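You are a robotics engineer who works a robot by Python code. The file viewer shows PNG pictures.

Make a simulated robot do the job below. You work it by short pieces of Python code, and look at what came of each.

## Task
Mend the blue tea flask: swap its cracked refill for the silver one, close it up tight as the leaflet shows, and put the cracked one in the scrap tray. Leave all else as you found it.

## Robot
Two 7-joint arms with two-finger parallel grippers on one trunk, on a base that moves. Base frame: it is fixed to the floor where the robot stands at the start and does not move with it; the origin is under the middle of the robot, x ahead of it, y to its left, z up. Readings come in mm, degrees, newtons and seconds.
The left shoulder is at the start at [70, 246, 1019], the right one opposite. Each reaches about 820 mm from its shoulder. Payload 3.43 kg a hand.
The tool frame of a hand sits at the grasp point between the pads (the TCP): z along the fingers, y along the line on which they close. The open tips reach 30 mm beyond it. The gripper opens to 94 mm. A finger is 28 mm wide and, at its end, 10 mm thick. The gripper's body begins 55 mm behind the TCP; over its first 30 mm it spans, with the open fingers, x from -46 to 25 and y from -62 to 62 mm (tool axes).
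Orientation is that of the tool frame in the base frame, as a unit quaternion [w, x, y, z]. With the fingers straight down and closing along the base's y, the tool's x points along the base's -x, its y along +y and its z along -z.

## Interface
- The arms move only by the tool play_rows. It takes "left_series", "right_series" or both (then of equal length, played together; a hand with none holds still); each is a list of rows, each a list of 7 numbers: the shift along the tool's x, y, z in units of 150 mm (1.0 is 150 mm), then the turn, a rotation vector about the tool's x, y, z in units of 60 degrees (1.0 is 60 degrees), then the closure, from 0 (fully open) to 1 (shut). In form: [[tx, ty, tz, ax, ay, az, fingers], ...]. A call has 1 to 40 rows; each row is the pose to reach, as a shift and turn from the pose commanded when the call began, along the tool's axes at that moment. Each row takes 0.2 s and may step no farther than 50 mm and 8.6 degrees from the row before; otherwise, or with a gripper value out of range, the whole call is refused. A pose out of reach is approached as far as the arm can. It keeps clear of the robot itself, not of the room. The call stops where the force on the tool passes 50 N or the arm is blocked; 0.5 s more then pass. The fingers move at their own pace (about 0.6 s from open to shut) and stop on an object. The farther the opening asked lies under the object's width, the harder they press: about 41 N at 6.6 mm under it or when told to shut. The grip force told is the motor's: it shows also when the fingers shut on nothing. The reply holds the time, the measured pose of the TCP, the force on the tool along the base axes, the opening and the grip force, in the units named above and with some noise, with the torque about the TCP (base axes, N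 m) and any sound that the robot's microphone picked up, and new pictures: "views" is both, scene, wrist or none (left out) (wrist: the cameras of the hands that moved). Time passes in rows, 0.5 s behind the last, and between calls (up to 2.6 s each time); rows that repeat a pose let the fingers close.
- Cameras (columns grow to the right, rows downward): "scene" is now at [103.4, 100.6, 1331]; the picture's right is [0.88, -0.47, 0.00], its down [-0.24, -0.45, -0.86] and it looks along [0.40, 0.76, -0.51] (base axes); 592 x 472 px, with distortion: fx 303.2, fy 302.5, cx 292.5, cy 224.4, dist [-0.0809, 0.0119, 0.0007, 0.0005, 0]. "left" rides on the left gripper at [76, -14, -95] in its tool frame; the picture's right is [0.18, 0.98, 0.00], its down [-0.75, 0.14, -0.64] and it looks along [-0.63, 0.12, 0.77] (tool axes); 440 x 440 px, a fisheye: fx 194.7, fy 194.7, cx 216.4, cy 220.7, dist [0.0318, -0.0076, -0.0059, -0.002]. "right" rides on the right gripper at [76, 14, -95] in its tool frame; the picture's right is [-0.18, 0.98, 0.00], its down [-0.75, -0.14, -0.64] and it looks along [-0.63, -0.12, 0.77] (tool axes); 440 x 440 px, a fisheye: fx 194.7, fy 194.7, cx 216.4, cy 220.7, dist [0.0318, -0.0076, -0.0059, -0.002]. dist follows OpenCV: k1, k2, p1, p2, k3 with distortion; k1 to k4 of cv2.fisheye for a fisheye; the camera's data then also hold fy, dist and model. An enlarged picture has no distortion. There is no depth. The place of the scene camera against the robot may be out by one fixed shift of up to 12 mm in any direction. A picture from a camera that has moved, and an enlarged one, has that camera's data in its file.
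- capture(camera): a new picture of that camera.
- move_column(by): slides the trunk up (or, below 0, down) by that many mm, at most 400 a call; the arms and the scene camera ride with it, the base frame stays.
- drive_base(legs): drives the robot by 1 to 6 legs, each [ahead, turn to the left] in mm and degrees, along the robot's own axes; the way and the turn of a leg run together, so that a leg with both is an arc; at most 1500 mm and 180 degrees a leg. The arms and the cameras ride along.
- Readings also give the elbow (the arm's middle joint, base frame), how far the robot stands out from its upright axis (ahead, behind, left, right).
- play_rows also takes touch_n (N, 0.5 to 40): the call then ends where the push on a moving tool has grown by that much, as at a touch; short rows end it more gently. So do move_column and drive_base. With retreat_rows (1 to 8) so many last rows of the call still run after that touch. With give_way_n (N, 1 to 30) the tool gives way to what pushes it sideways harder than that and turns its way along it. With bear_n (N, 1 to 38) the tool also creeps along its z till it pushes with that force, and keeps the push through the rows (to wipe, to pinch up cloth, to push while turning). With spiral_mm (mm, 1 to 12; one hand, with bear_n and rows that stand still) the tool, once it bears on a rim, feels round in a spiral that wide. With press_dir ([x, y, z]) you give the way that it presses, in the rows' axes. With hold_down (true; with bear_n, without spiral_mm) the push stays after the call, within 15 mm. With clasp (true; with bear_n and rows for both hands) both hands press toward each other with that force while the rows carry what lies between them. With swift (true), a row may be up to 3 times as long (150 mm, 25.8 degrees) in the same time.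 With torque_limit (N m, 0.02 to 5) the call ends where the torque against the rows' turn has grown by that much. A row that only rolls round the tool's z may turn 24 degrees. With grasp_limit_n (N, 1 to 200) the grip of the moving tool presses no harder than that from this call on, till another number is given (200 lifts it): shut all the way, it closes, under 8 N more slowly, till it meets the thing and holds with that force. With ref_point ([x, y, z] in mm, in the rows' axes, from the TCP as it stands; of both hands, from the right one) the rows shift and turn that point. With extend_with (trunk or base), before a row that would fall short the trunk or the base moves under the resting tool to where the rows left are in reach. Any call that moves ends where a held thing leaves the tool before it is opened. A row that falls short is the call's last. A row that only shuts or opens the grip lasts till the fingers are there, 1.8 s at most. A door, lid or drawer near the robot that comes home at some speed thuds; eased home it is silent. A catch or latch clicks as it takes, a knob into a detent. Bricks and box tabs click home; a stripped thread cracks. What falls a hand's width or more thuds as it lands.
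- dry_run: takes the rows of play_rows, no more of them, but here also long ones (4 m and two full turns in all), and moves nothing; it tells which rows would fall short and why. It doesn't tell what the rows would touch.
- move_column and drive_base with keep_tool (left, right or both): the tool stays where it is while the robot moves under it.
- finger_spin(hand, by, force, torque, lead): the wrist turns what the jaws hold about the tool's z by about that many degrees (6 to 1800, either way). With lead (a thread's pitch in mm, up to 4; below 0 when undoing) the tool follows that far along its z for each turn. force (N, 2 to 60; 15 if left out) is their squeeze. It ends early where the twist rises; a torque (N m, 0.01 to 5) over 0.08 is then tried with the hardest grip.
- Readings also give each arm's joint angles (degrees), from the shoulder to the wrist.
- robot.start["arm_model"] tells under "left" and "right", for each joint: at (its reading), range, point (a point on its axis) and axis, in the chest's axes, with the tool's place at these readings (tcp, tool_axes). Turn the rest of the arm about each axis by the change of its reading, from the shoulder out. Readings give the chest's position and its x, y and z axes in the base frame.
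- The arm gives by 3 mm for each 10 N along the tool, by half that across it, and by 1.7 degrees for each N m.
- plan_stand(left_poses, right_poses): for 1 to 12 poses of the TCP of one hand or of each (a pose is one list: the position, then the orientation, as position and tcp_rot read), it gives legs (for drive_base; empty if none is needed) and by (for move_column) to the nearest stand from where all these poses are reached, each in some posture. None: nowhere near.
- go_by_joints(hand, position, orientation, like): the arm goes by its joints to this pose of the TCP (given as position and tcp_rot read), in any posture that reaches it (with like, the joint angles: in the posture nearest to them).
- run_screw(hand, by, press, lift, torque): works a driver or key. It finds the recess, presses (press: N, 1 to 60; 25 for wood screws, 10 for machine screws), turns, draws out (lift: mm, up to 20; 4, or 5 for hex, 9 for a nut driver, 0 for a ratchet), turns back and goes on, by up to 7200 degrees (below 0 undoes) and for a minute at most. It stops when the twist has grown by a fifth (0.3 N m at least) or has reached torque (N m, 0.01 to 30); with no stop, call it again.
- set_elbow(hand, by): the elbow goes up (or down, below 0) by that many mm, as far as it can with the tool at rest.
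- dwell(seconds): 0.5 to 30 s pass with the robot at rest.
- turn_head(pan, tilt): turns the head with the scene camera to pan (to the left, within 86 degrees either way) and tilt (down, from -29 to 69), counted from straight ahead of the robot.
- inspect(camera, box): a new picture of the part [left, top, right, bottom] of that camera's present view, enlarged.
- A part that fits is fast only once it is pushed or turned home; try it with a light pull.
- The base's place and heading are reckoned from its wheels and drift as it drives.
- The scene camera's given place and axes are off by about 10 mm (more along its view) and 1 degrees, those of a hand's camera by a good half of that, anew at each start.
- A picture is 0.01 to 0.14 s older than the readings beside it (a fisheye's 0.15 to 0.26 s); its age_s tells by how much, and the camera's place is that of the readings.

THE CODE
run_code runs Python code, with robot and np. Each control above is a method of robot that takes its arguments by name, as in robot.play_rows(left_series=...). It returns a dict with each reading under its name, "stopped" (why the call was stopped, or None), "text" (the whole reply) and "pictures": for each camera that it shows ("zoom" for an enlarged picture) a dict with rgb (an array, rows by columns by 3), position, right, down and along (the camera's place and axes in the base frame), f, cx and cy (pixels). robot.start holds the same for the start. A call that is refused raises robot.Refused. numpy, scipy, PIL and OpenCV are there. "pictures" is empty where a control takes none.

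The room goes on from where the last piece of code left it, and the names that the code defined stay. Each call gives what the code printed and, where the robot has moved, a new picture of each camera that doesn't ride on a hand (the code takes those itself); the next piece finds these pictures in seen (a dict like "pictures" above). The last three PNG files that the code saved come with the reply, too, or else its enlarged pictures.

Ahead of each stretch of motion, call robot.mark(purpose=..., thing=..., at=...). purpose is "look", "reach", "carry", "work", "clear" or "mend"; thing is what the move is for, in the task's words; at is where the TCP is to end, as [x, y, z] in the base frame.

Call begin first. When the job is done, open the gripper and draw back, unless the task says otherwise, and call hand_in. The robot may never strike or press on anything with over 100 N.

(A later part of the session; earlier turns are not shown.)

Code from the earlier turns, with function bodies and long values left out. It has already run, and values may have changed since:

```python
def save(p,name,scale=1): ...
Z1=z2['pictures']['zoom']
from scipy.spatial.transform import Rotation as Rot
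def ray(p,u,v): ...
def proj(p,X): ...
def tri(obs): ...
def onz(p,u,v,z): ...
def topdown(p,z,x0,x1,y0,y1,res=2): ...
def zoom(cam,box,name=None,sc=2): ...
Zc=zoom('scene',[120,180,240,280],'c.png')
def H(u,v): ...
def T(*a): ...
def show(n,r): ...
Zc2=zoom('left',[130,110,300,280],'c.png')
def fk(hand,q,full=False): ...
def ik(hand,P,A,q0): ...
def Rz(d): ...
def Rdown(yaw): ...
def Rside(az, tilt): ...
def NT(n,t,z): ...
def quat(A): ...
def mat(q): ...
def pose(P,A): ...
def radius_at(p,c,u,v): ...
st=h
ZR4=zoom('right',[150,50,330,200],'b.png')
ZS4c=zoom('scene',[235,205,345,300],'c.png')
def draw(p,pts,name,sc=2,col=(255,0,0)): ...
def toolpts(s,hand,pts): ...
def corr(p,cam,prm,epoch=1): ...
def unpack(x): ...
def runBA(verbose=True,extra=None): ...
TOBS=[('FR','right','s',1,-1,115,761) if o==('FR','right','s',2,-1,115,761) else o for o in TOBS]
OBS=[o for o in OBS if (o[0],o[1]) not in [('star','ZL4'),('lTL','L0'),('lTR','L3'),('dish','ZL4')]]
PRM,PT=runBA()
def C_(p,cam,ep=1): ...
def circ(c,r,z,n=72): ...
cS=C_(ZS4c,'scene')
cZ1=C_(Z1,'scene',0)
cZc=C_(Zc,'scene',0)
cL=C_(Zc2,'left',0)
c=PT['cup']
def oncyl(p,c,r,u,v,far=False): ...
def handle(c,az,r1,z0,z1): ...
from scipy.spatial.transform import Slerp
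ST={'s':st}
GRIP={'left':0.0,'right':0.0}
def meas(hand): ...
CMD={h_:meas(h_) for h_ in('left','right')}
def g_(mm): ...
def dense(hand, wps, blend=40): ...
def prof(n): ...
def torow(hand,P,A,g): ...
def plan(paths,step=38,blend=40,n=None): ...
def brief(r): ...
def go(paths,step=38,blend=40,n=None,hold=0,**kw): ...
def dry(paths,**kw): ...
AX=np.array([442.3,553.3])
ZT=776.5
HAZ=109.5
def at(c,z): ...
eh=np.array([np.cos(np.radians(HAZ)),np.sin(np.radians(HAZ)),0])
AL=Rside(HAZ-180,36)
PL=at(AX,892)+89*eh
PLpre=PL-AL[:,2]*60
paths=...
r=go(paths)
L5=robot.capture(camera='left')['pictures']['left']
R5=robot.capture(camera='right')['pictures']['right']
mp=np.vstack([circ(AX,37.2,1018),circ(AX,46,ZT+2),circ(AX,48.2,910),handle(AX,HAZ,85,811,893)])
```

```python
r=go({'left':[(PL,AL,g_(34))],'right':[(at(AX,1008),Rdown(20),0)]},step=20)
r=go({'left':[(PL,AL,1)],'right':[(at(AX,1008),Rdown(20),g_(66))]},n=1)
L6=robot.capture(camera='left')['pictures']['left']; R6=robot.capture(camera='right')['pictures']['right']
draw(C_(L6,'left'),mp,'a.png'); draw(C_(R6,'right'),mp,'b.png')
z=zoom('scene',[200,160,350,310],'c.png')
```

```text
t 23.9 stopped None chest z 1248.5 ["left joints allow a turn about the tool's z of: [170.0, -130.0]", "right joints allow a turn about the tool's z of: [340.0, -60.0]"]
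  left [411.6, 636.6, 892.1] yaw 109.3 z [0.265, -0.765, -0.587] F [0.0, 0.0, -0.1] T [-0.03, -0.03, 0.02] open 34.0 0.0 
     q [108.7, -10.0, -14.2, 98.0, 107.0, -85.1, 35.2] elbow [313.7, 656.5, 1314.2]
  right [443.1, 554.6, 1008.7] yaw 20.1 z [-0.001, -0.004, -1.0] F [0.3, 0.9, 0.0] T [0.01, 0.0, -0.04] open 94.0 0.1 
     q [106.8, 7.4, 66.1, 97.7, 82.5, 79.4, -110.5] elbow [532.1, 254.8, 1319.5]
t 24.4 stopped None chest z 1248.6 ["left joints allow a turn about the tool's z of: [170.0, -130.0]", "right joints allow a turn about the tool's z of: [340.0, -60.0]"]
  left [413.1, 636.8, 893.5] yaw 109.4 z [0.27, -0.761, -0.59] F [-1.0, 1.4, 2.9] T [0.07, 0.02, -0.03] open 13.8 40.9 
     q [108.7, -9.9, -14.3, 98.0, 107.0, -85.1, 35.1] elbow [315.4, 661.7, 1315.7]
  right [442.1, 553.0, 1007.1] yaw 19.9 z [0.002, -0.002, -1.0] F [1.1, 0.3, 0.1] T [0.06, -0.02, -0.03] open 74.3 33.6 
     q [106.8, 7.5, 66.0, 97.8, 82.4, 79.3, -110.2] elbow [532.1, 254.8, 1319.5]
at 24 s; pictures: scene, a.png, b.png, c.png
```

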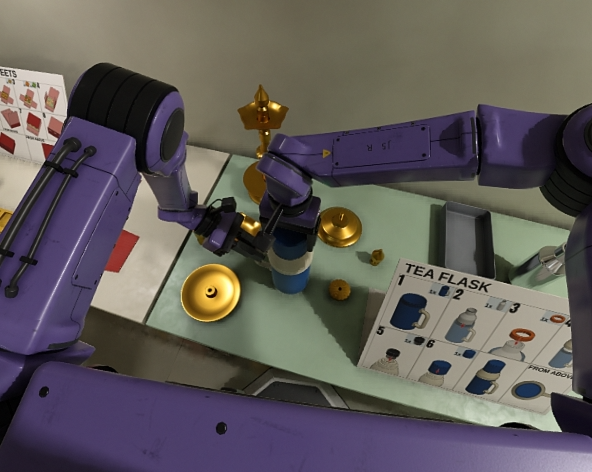

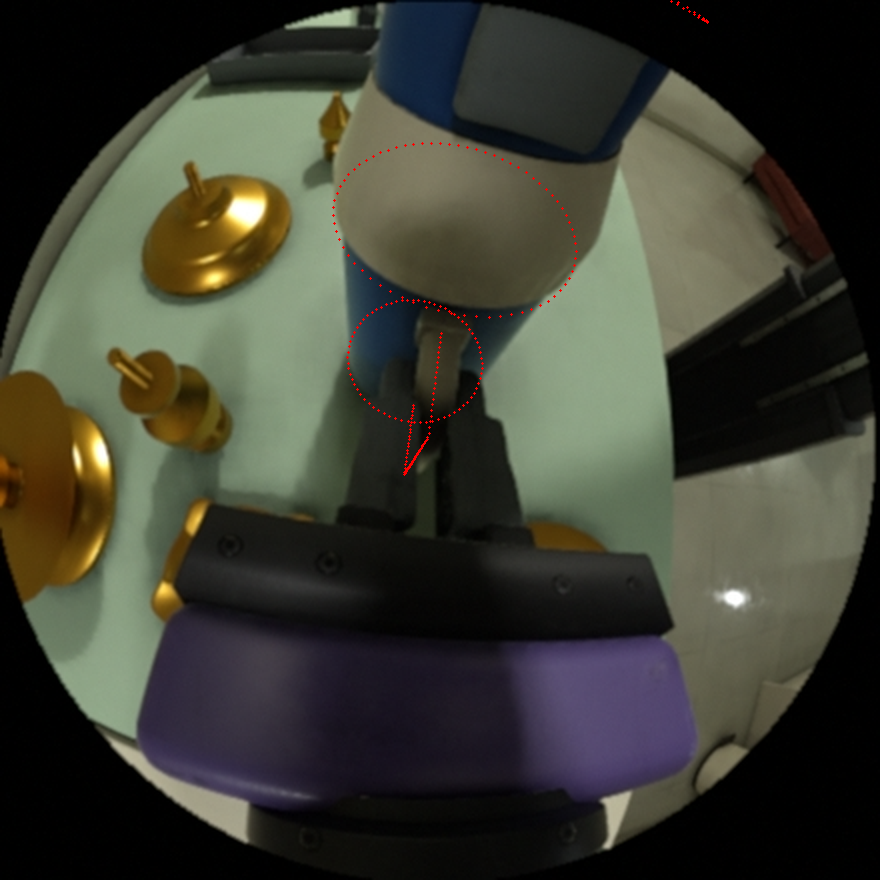

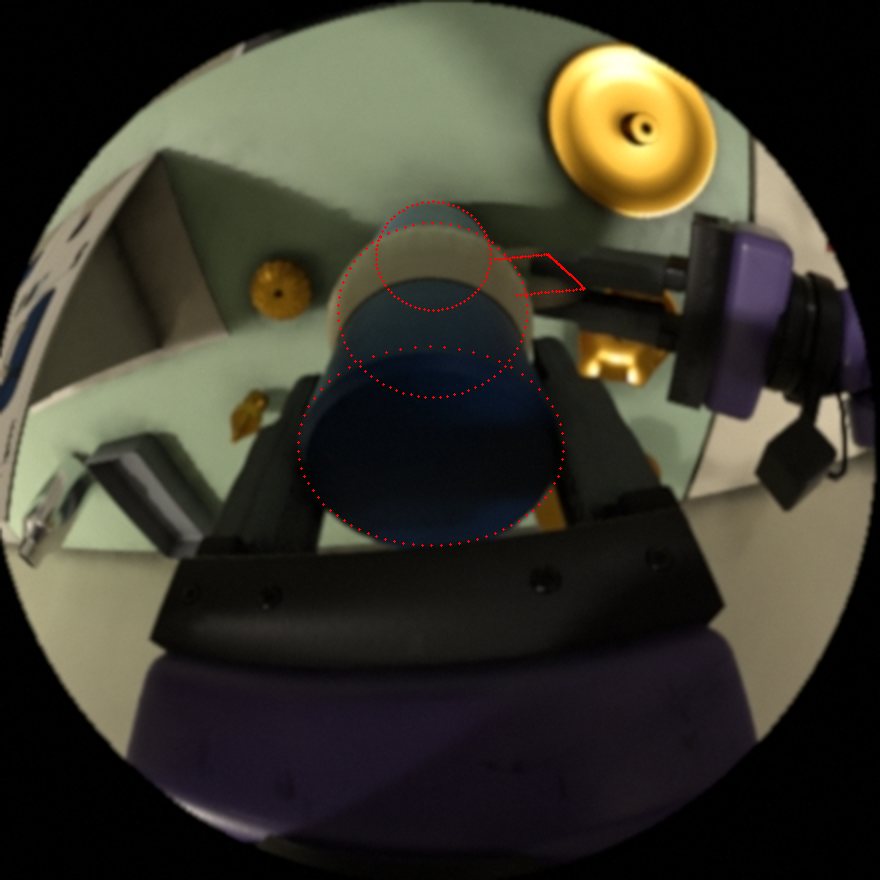

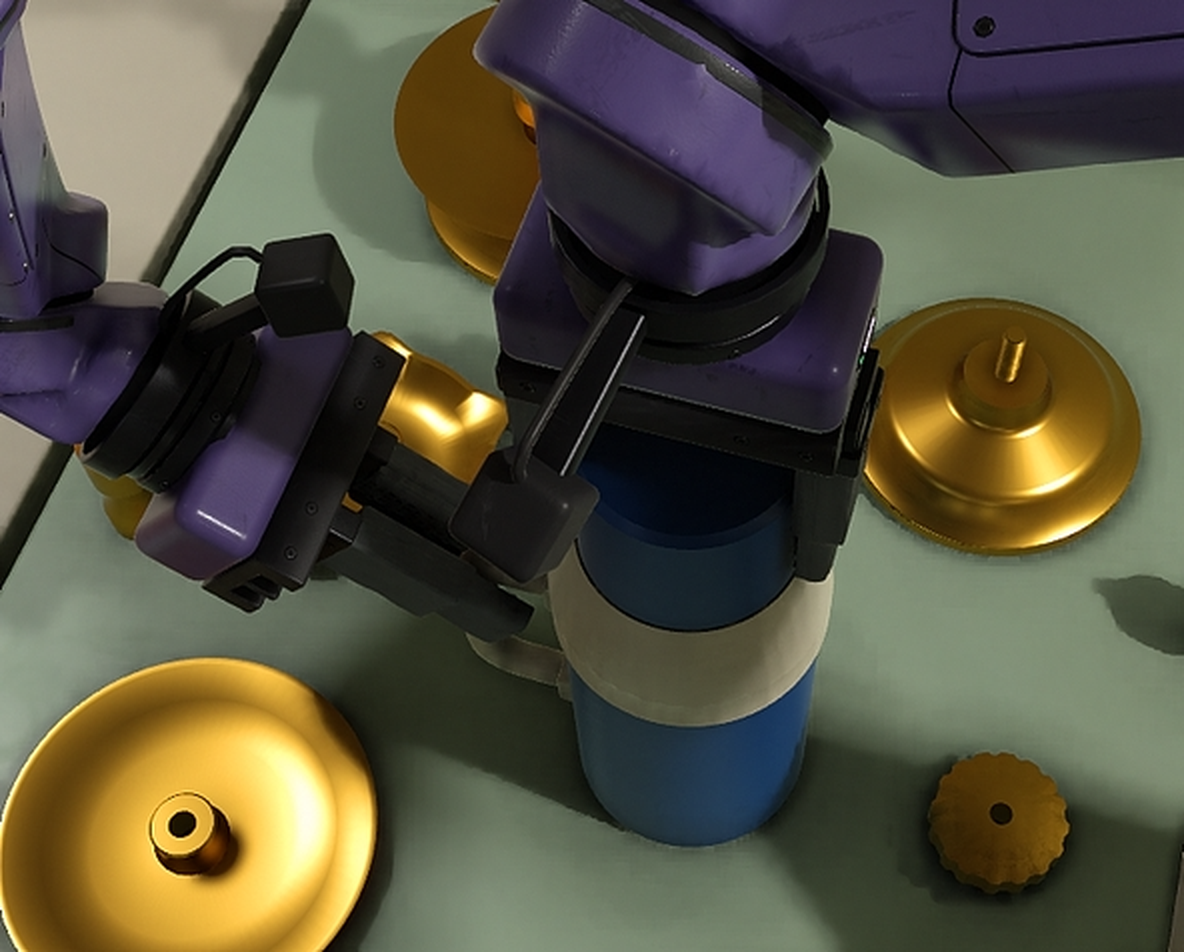

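```python
robot.mark(purpose="work",thing="pull the cup off the flask",at=[442.3,553.3,1028.0])
r=go({'right':[(at(AX,1028),Rdown(20),g_(66))]},step=4,touch_n=14)
def shots(mp=None,box=[200,160,350,310]):
    global Lp,Rp,Sp
    Lp=C_(robot.capture(camera='left')['pictures']['left'],'left'); Rp=C_(robot.capture(camera='right')['pictures']['right'],'right'); Sp=C_(zoom('scene',box),'scene')
    for p,n in((Lp,'a.png'),(Rp,'b.png'),(Sp,'c.png')):
        if mp is None: save(p,n,2)
        else: draw(p,mp,n)
    return Lp,Rp,Sp
_=shots()
```

```text
t 26.3 stopped None chest z 1248.5 ["right joints allow a turn about the tool's z of: [290.0, -60.0]", 'heard: pop']
  left [413.3, 636.6, 893.5] yaw 109.4 z [0.268, -0.763, -0.589] F [0.7, 0.1, 2.4] T [0.04, 0.0, -0.01] open 13.7 40.8 
     q [108.7, -10.0, -14.3, 98.0, 107.0, -85.1, 35.2] elbow [312.3, 658.3, 1316.7]
  right [440.6, 551.9, 1026.9] yaw 19.9 z [0.0, -0.002, -1.0] F [0.5, -1.0, 0.3] T [0.01, -0.01, -0.02] open 74.3 32.9 
     q [108.8, 8.2, 67.4, 98.4, 83.6, 81.2, -111.3] elbow [531.9, 250.1, 1330.1]
at 26 s; pictures: scene, a.png, b.png, c.png
```

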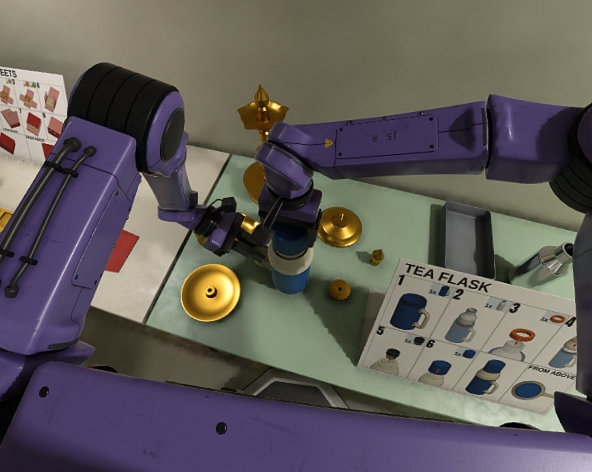

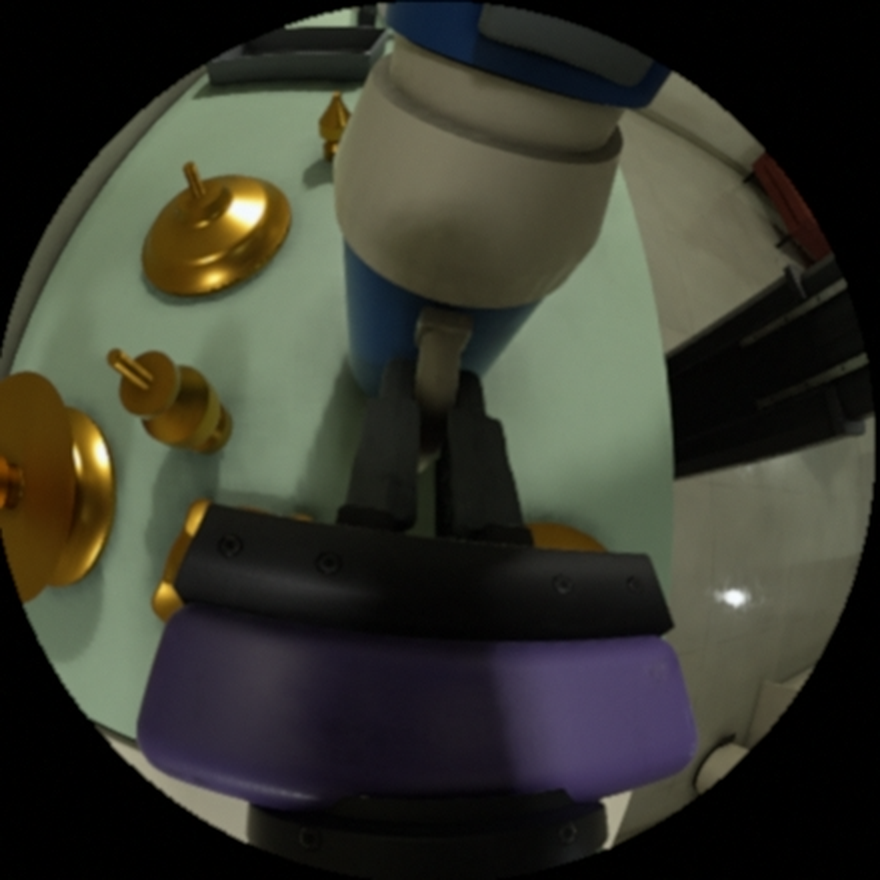

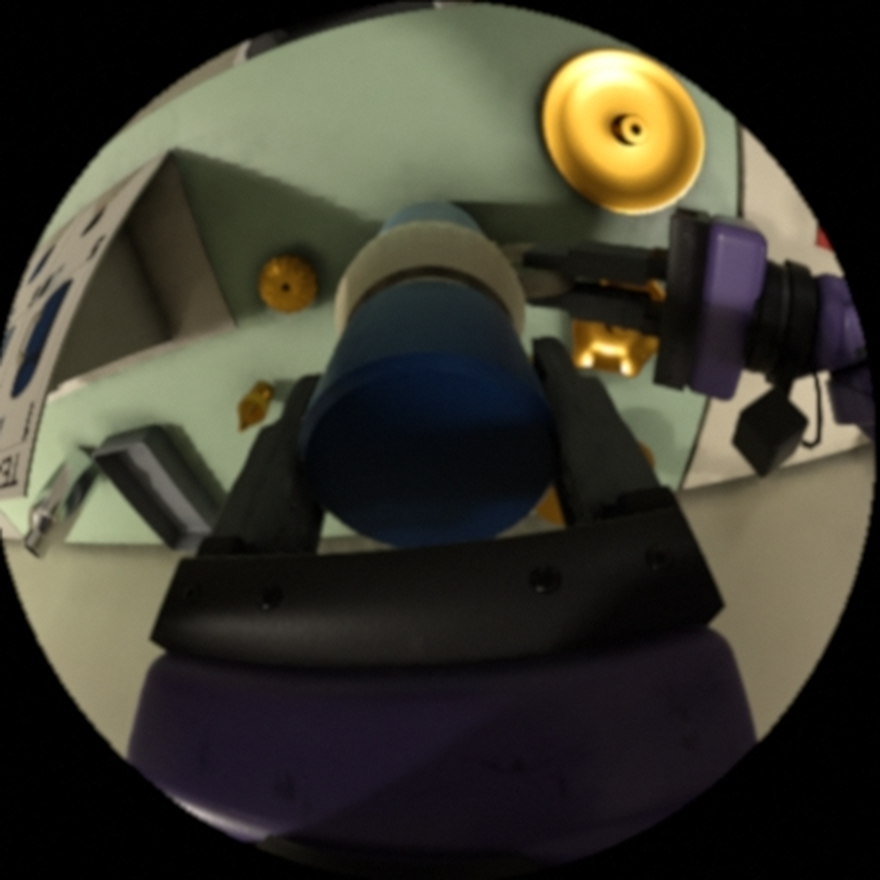

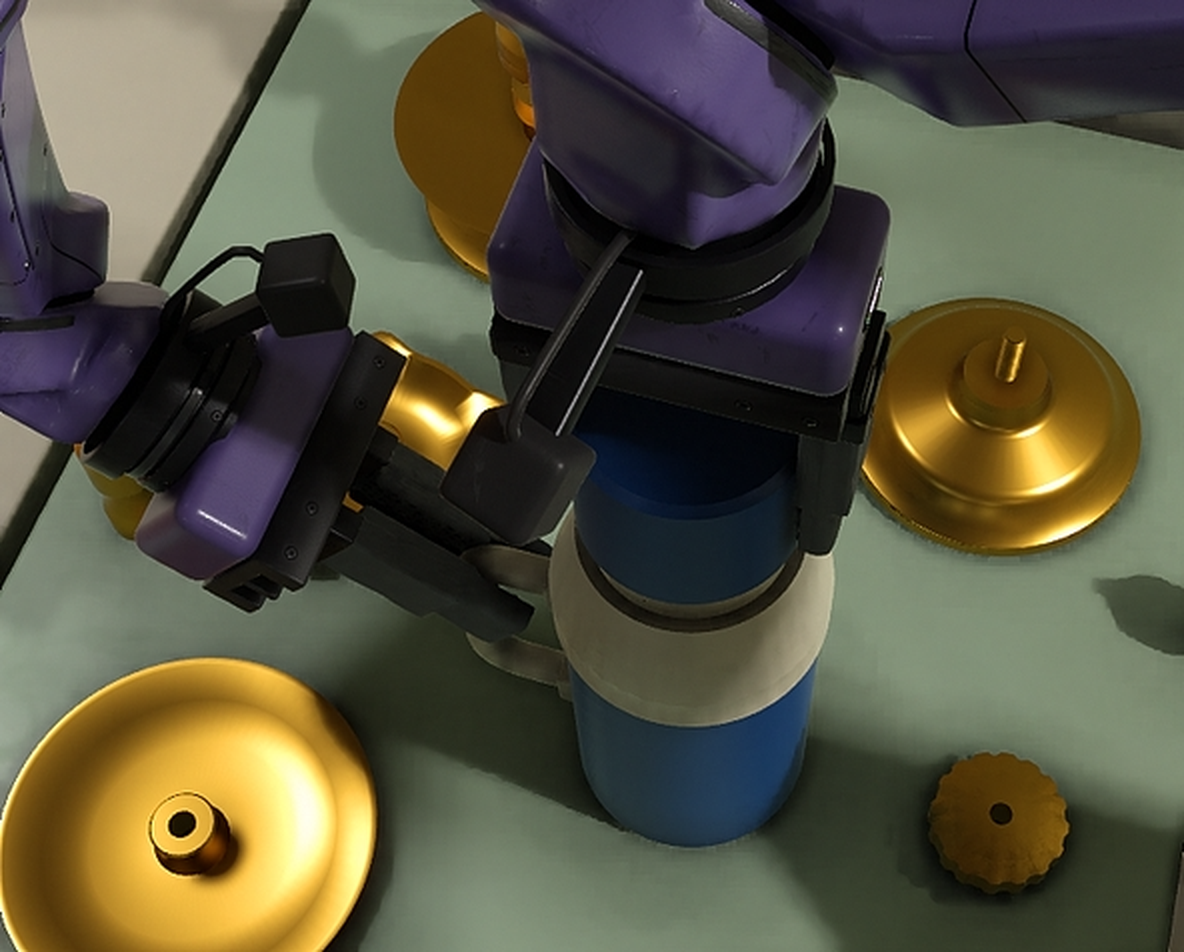

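```python
CUP=NT(447,415,0)[:2]
gc=g_(66)
paths={'right':[(at(AX,1095),Rdown(20),gc),(NT(480,365,1085),Rdown(20),gc),(at(CUP,900),Rdown(20),gc),(at(CUP,831),Rdown(20),gc)]}
r=dry(paths,blend=30)
if 'every row is in reach' in r['text']:
    robot.mark(purpose="carry",thing="cup",at=[float(x) for x in at(CUP,821)])
    r=go(paths,blend=30)
    if not r['stopped']:
        r=go({'right':[(at(CUP,815),Rdown(20),gc)]},step=2.5,touch_n=3)
_=shots(box=[215,200,365,350])
```

```text
[15]
every row is in reach
t 29.9 stopped None chest z 1251.6 ["right joints allow a turn about the tool's z of: [320.0, -100.0]"]
  left [413.2, 636.7, 893.5] yaw 109.4 z [0.268, -0.763, -0.589] F [0.5, 1.3, 3.8] T [0.03, -0.01, 0.0] open 13.7 40.8 
     q [108.2, -9.9, -14.3, 97.6, 107.1, -85.0, 35.1] elbow [313.6, 657.6, 1311.3]
  right [279.5, 541.6, 829.7] yaw 19.9 z [0.002, -0.002, -1.0] F [0.9, -0.1, -0.9] T [-0.01, 0.03, -0.03] open 74.3 33.1 
     q [85.2, -14.7, 54.1, 93.3, 64.4, 65.5, -77.4] elbow [470.9, 343.4, 1209.7]
t 31.8 stopped stopped in row 7 (right hand): the force on the tool changed by as much as was asked; the commanded pose now lies on the row's line, as far along as the tool got chest z 1251.4 ["right joints allow a turn about the tool's z of: [320.0, -100.0]", "stopped in row 7 (right hand): the force on the tool changed by as much as was asked; the commanded pose now lies on the row's line, as far along as the tool got"]
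  left [413.3, 636.5, 893.5] yaw 109.3 z [0.266, -0.762, -0.59] F [0.5, -0.4, 1.3] T [0.07, -0.01, 0.04] open 13.7 40.5 
     q [108.3, -10.0, -14.3, 97.7, 107.0, -84.9, 35.0] elbow [313.6, 657.6, 1311.3]
  right [278.9, 541.6, 819.5] yaw 19.9 z [0.0, 0.0, -1.0] F [0.1, -0.5, 0.1] T [0.07, 0.02, -0.01] open 74.3 33.2 
     q [83.9, -15.4, 53.2, 91.8, 64.0, 64.8, -77.3] elbow [470.9, 345.7, 1203.6]
at 32 s; pictures: scene, a.png, b.png, c.png
```

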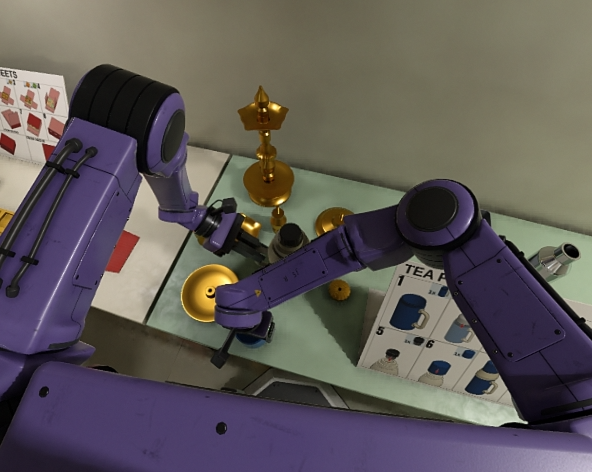

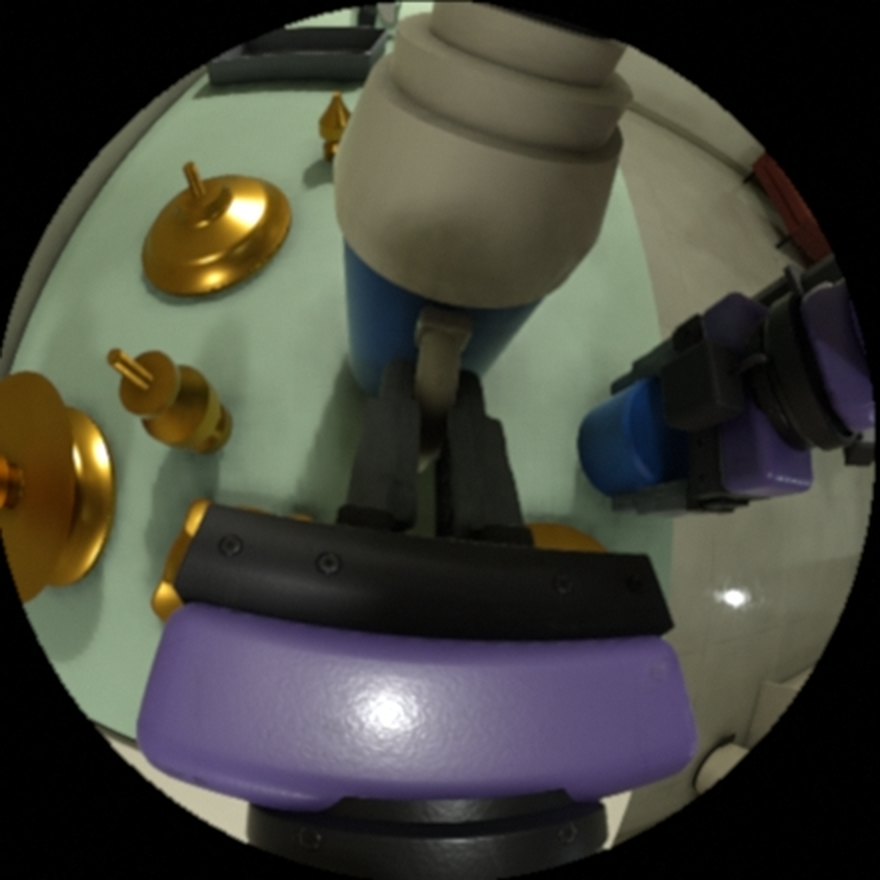

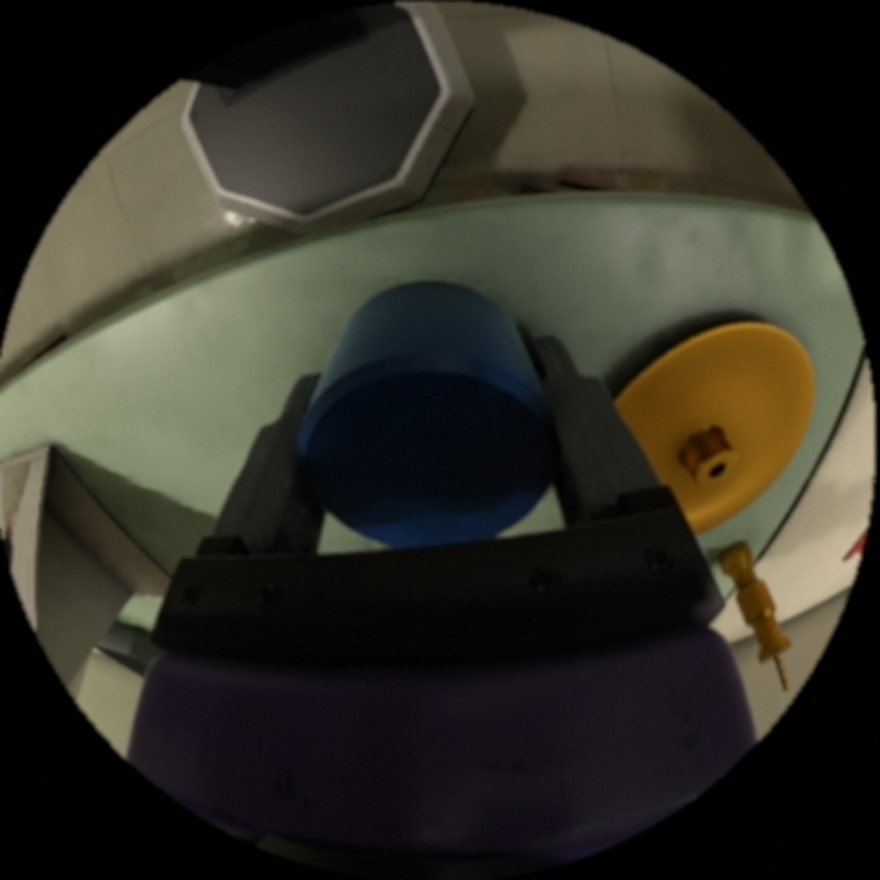

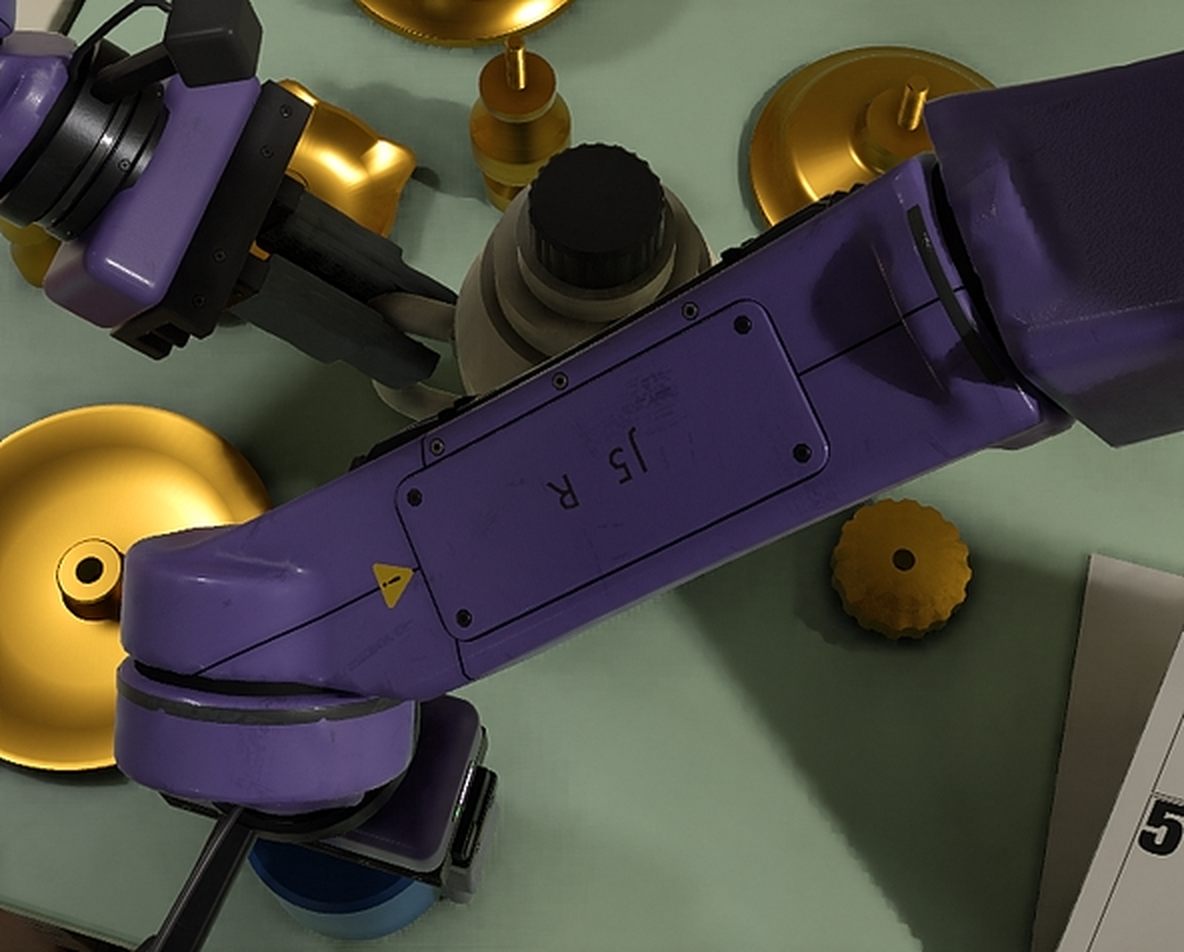

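```python
ZT=775.5; CUPP=CMD['right'][0].copy()
Sz=C_(zoom('scene',[255,210,325,270]),'scene')
mp=np.vstack([circ(AX,19.5,1012,36),circ(AX,19.5,992,36),circ(AX,24,992,36),circ(AX,24,978,36),circ(AX,33,978,36),circ(AX,33,964,36),circ(AX,37.5,964,36),circ(AX,48.2,912)])
draw(Sz,mp,'a.png'); draw(Lp,mp,'b.png')
```

```text
at 32 s; pictures: a.png, b.png
```

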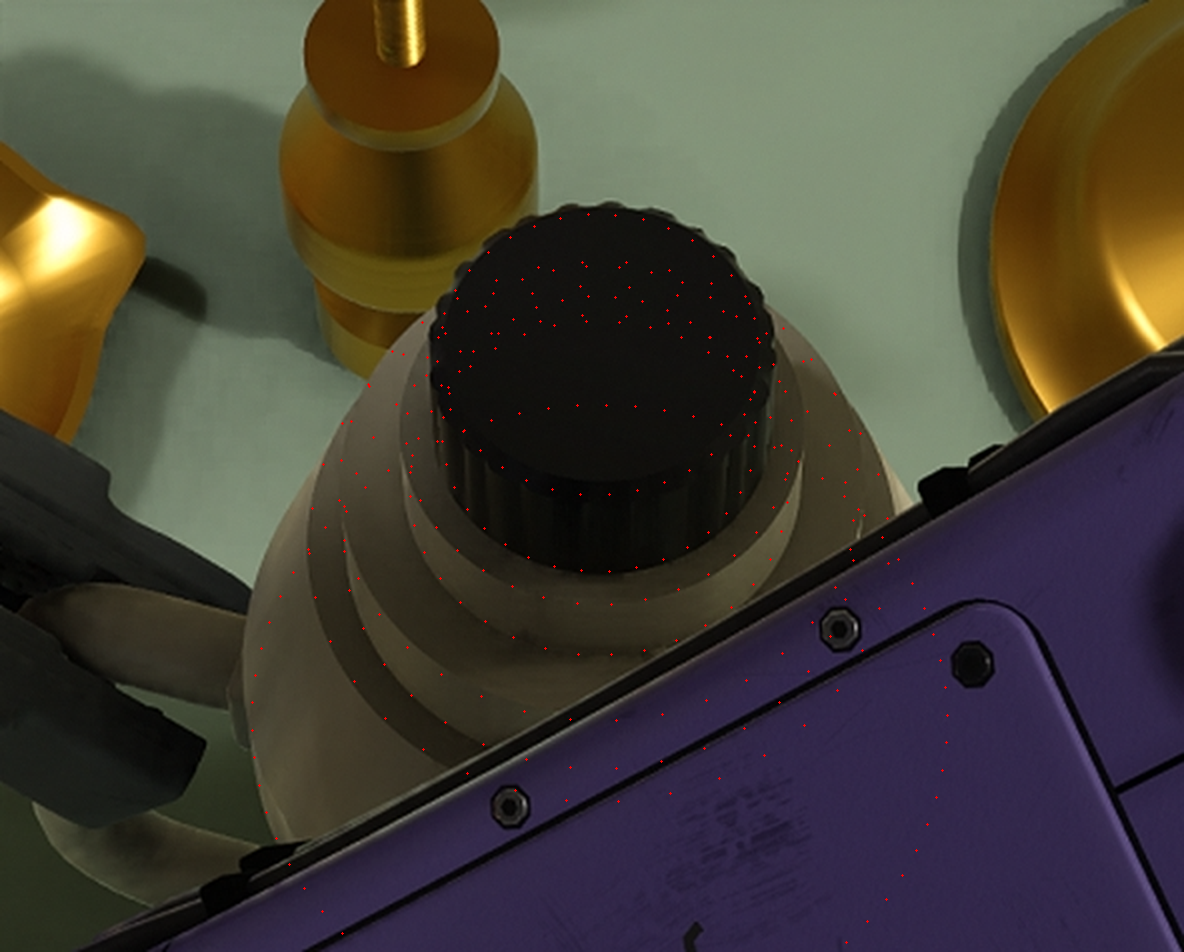

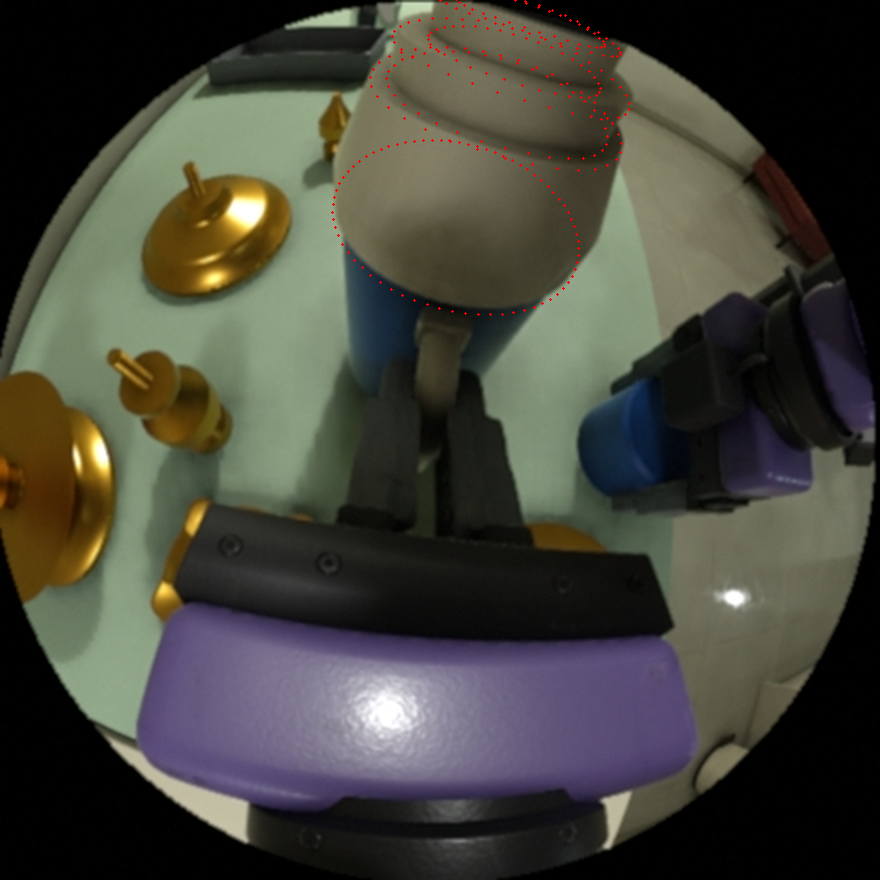

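```python
_plan=plan
def plan(paths,step=38,blend=40,n=None):
    rows,poses=_plan(paths,step,blend,n)
    for k,R_ in rows.items():
        prev=np.zeros(3)
        for row in R_:
            v=np.array(row[3:6]); m_=np.linalg.norm(v)
            if m_>1e-6:
                alt=v*(1-6/m_)
                if np.linalg.norm(alt-prev)<np.linalg.norm(v-prev): v=alt
            row[3:6]=[float(x) for x in v]; prev=v
    return rows,poses
def grip(mm,hand='right',**kw): return go({hand:[(CMD[hand][0],CMD[hand][1],g_(mm))]},n=1,**kw)
def mark(p,thing,P): robot.mark(purpose=p,thing=thing,at=[float(x) for x in P])
mark('clear','cup',at(CUP,880))
r=grip(88)
paths={'right':[(at(CUP,890),Rdown(20),g_(88)),(NT(465,365,1090),Rdown(-70),g_(70)),(at(AX,1090),Rdown(-170),g_(56)),(at(AX,1055),Rdown(-200),g_(56))]}
r=dry(paths,blend=30,step=42)
if 'every row is in reach' in r['text']:
    mark('reach','stopper',at(AX,1025))
    r=go(paths,blend=30,step=42)
mp=np.vstack([circ(AX,20,1013,36),circ(AX,24,992,36),circ(AX,33,978,36),circ(AX,48.2,912)])
_=shots(mp)
```

```text
t 32.4 stopped None chest z 1251.5 ["right joints allow a turn about the tool's z of: [320.0, -100.0]"]
  left [413.3, 636.5, 893.5] yaw 109.3 z [0.266, -0.762, -0.59] F [-0.5, 0.0, 1.1] T [0.1, 0.02, -0.01] open 13.7 40.8 
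     q [108.3, -10.0, -14.3, 97.7, 107.0, -84.9, 35.0] elbow [313.6, 657.6, 1311.3]
  right [278.9, 541.6, 819.5] yaw 19.9 z [0.0, 0.0, -1.0] F [0.3, 0.2, -1.0] T [0.02, 0.01, -0.01] open 88.2 0.0 
     q [83.8, -15.4, 53.2, 91.8, 63.9, 64.7, -77.3] elbow [470.9, 345.7, 1203.6]
[31]
every row is in reach
t 39.0 stopped None chest z 1251.5 ["right joints allow a turn about the tool's z of: [120.0, -280.0]"]
  left [413.3, 636.7, 893.6] yaw 109.4 z [0.269, -0.76, -0.591] F [-0.2, -0.9, 0.5] T [0.11, -0.04, 0.02] open 13.7 41.5 
     q [108.3, -10.0, -14.3, 97.7, 107.0, -84.9, 35.1] elbow [313.6, 657.6, 1311.3]
  right [443.5, 552.9, 1056.0] yaw 160.0 z [0.002, -0.0, -1.0] F [-0.5, 0.1, -0.2] T [0.0, -0.01, -0.01] open 56.8 0.1 
     q [95.4, 12.6, 84.0, 98.3, 62.9, 102.0, 102.0] elbow [549.1, 235.2, 1275.9]
at 39 s; pictures: scene, a.png, b.png, c.png
```

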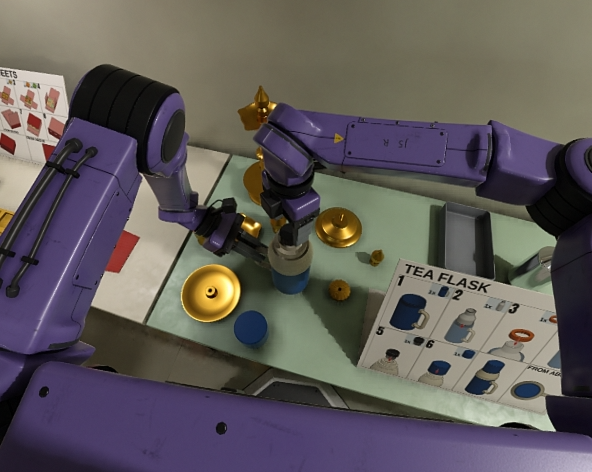

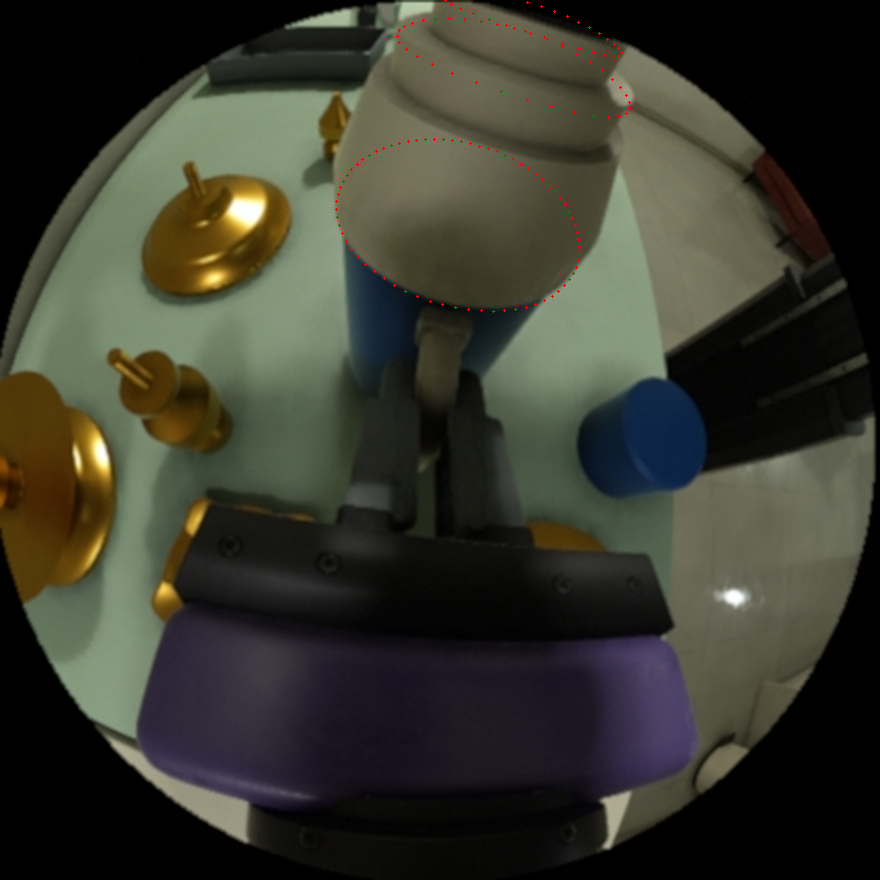

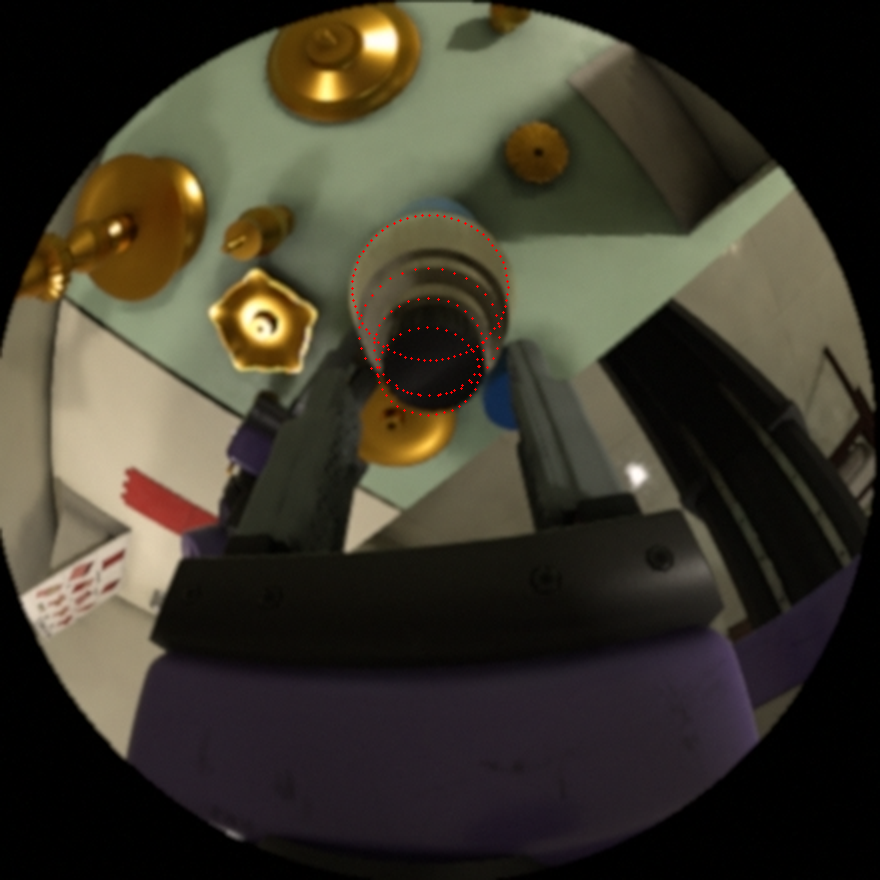

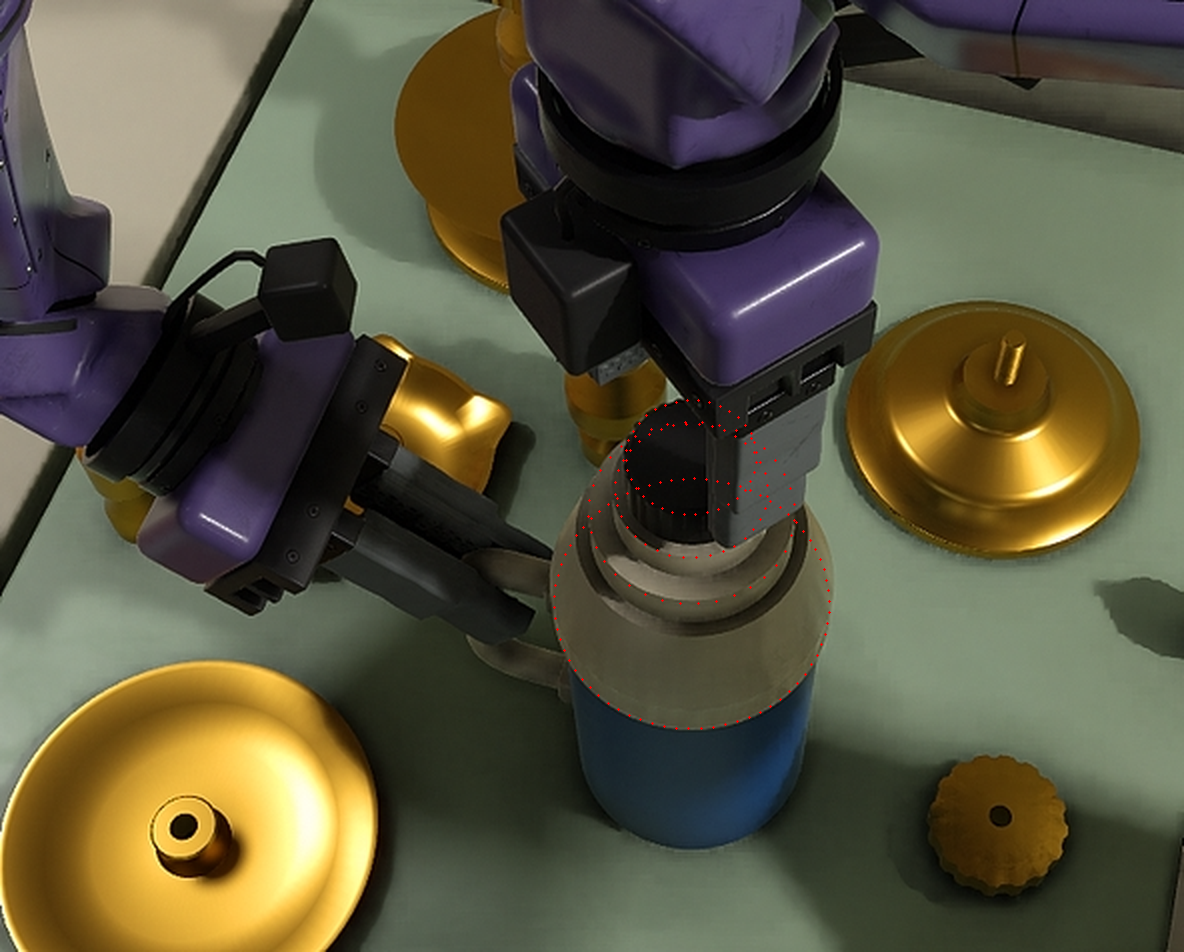

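```python
r=go({'right':[(at(AX,1025),Rdown(-250),g_(50))]})
r=grip(0)
def roll(deg,lead=0,rate=20,hold=0,**kw):
    # deg>0: anticlockwise from above (undo); rises by lead per turn
    P0,A0=CMD['right']; n=1
    while np.diff(np.r_[0,prof(n)]).max()*abs(deg)>rate: n+=1
    rows=[[0,0,-lead*a/360/150,0,0,-a/60,GRIP['right']] for a in (prof(n)*deg).tolist()]
    rows+=[rows[-1]]*hold
    r=robot.play_rows(right_series=rows,**kw); ST['s']=r
    if r['stopped'] or 'bear_n' in kw or 'give_way_n' in kw: CMD['right']=meas('right')
    else: CMD['right']=(P0-A0[:,2]*lead*deg/360,A0@Rz(-deg))
    brief(r); return r
mark('work','unscrew the stopper',at(AX,1028))
r=roll(90,3,rate=12)
_=shots()
```

```text
t 41.2 stopped None chest z 1251.6 ["right joints allow a turn about the tool's z of: [70.0, -330.0]"]
  left [413.3, 636.9, 893.5] yaw 109.3 z [0.263, -0.763, -0.591] F [0.3, 1.4, -0.1] T [0.06, 0.02, -0.03] open 13.7 40.4 
     q [108.3, -9.9, -14.3, 97.6, 107.0, -85.0, 35.1] elbow [313.6, 657.6, 1311.3]
  right [444.5, 553.8, 1025.9] yaw 110.2 z [-0.002, -0.006, -1.0] F [0.4, -1.3, 3.6] T [-0.05, 0.09, 0.02] open 51.1 0.1 
     q [87.8, 12.7, 86.7, 97.7, 54.6, 104.9, 150.4] elbow [551.9, 237.3, 1238.4]
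t 42.2 stopped None chest z 1251.5 ["right joints allow a turn about the tool's z of: [70.0, -330.0]"]
  left [413.2, 636.9, 893.6] yaw 109.4 z [0.269, -0.76, -0.591] F [1.1, 1.0, -0.3] T [0.07, -0.03, 0.05] open 13.7 40.8 
     q [108.3, -9.9, -14.3, 97.6, 107.1, -84.9, 35.0] elbow [313.6, 657.6, 1311.3]
  right [443.5, 553.2, 1027.6] yaw 110.1 z [-0.001, -0.002, -1.0] F [-2.1, -1.3, 3.8] T [0.0, 0.03, 0.06] open 40.5 41.1 
     q [87.8, 12.8, 86.7, 98.1, 54.4, 104.9, 150.8] elbow [551.6, 236.8, 1237.2]
t 44.8 stopped None chest z 1251.5 ["right joints allow a turn about the tool's z of: [160.0, -240.0]"]
  left [413.2, 636.9, 893.5] yaw 109.7 z [0.273, -0.761, -0.589] F [0.8, 2.1, -0.4] T [0.04, -0.03, 0.14] open 13.7 40.4 
     q [108.2, -9.8, -14.3, 97.6, 107.1, -84.9, 35.1] elbow [313.8, 659.8, 1315.4]
  right [442.3, 553.2, 1029.2] yaw -160.2 z [-0.001, -0.004, -1.0] F [-1.7, -3.1, 6.2] T [0.0, 0.01, -0.03] open 40.5 41.2 
     q [96.2, 11.7, 78.9, 97.8, 66.2, 95.3, 65.0] elbow [550.3, 241.1, 1275.2]
at 45 s; pictures: scene, a.png, b.png, c.png
```

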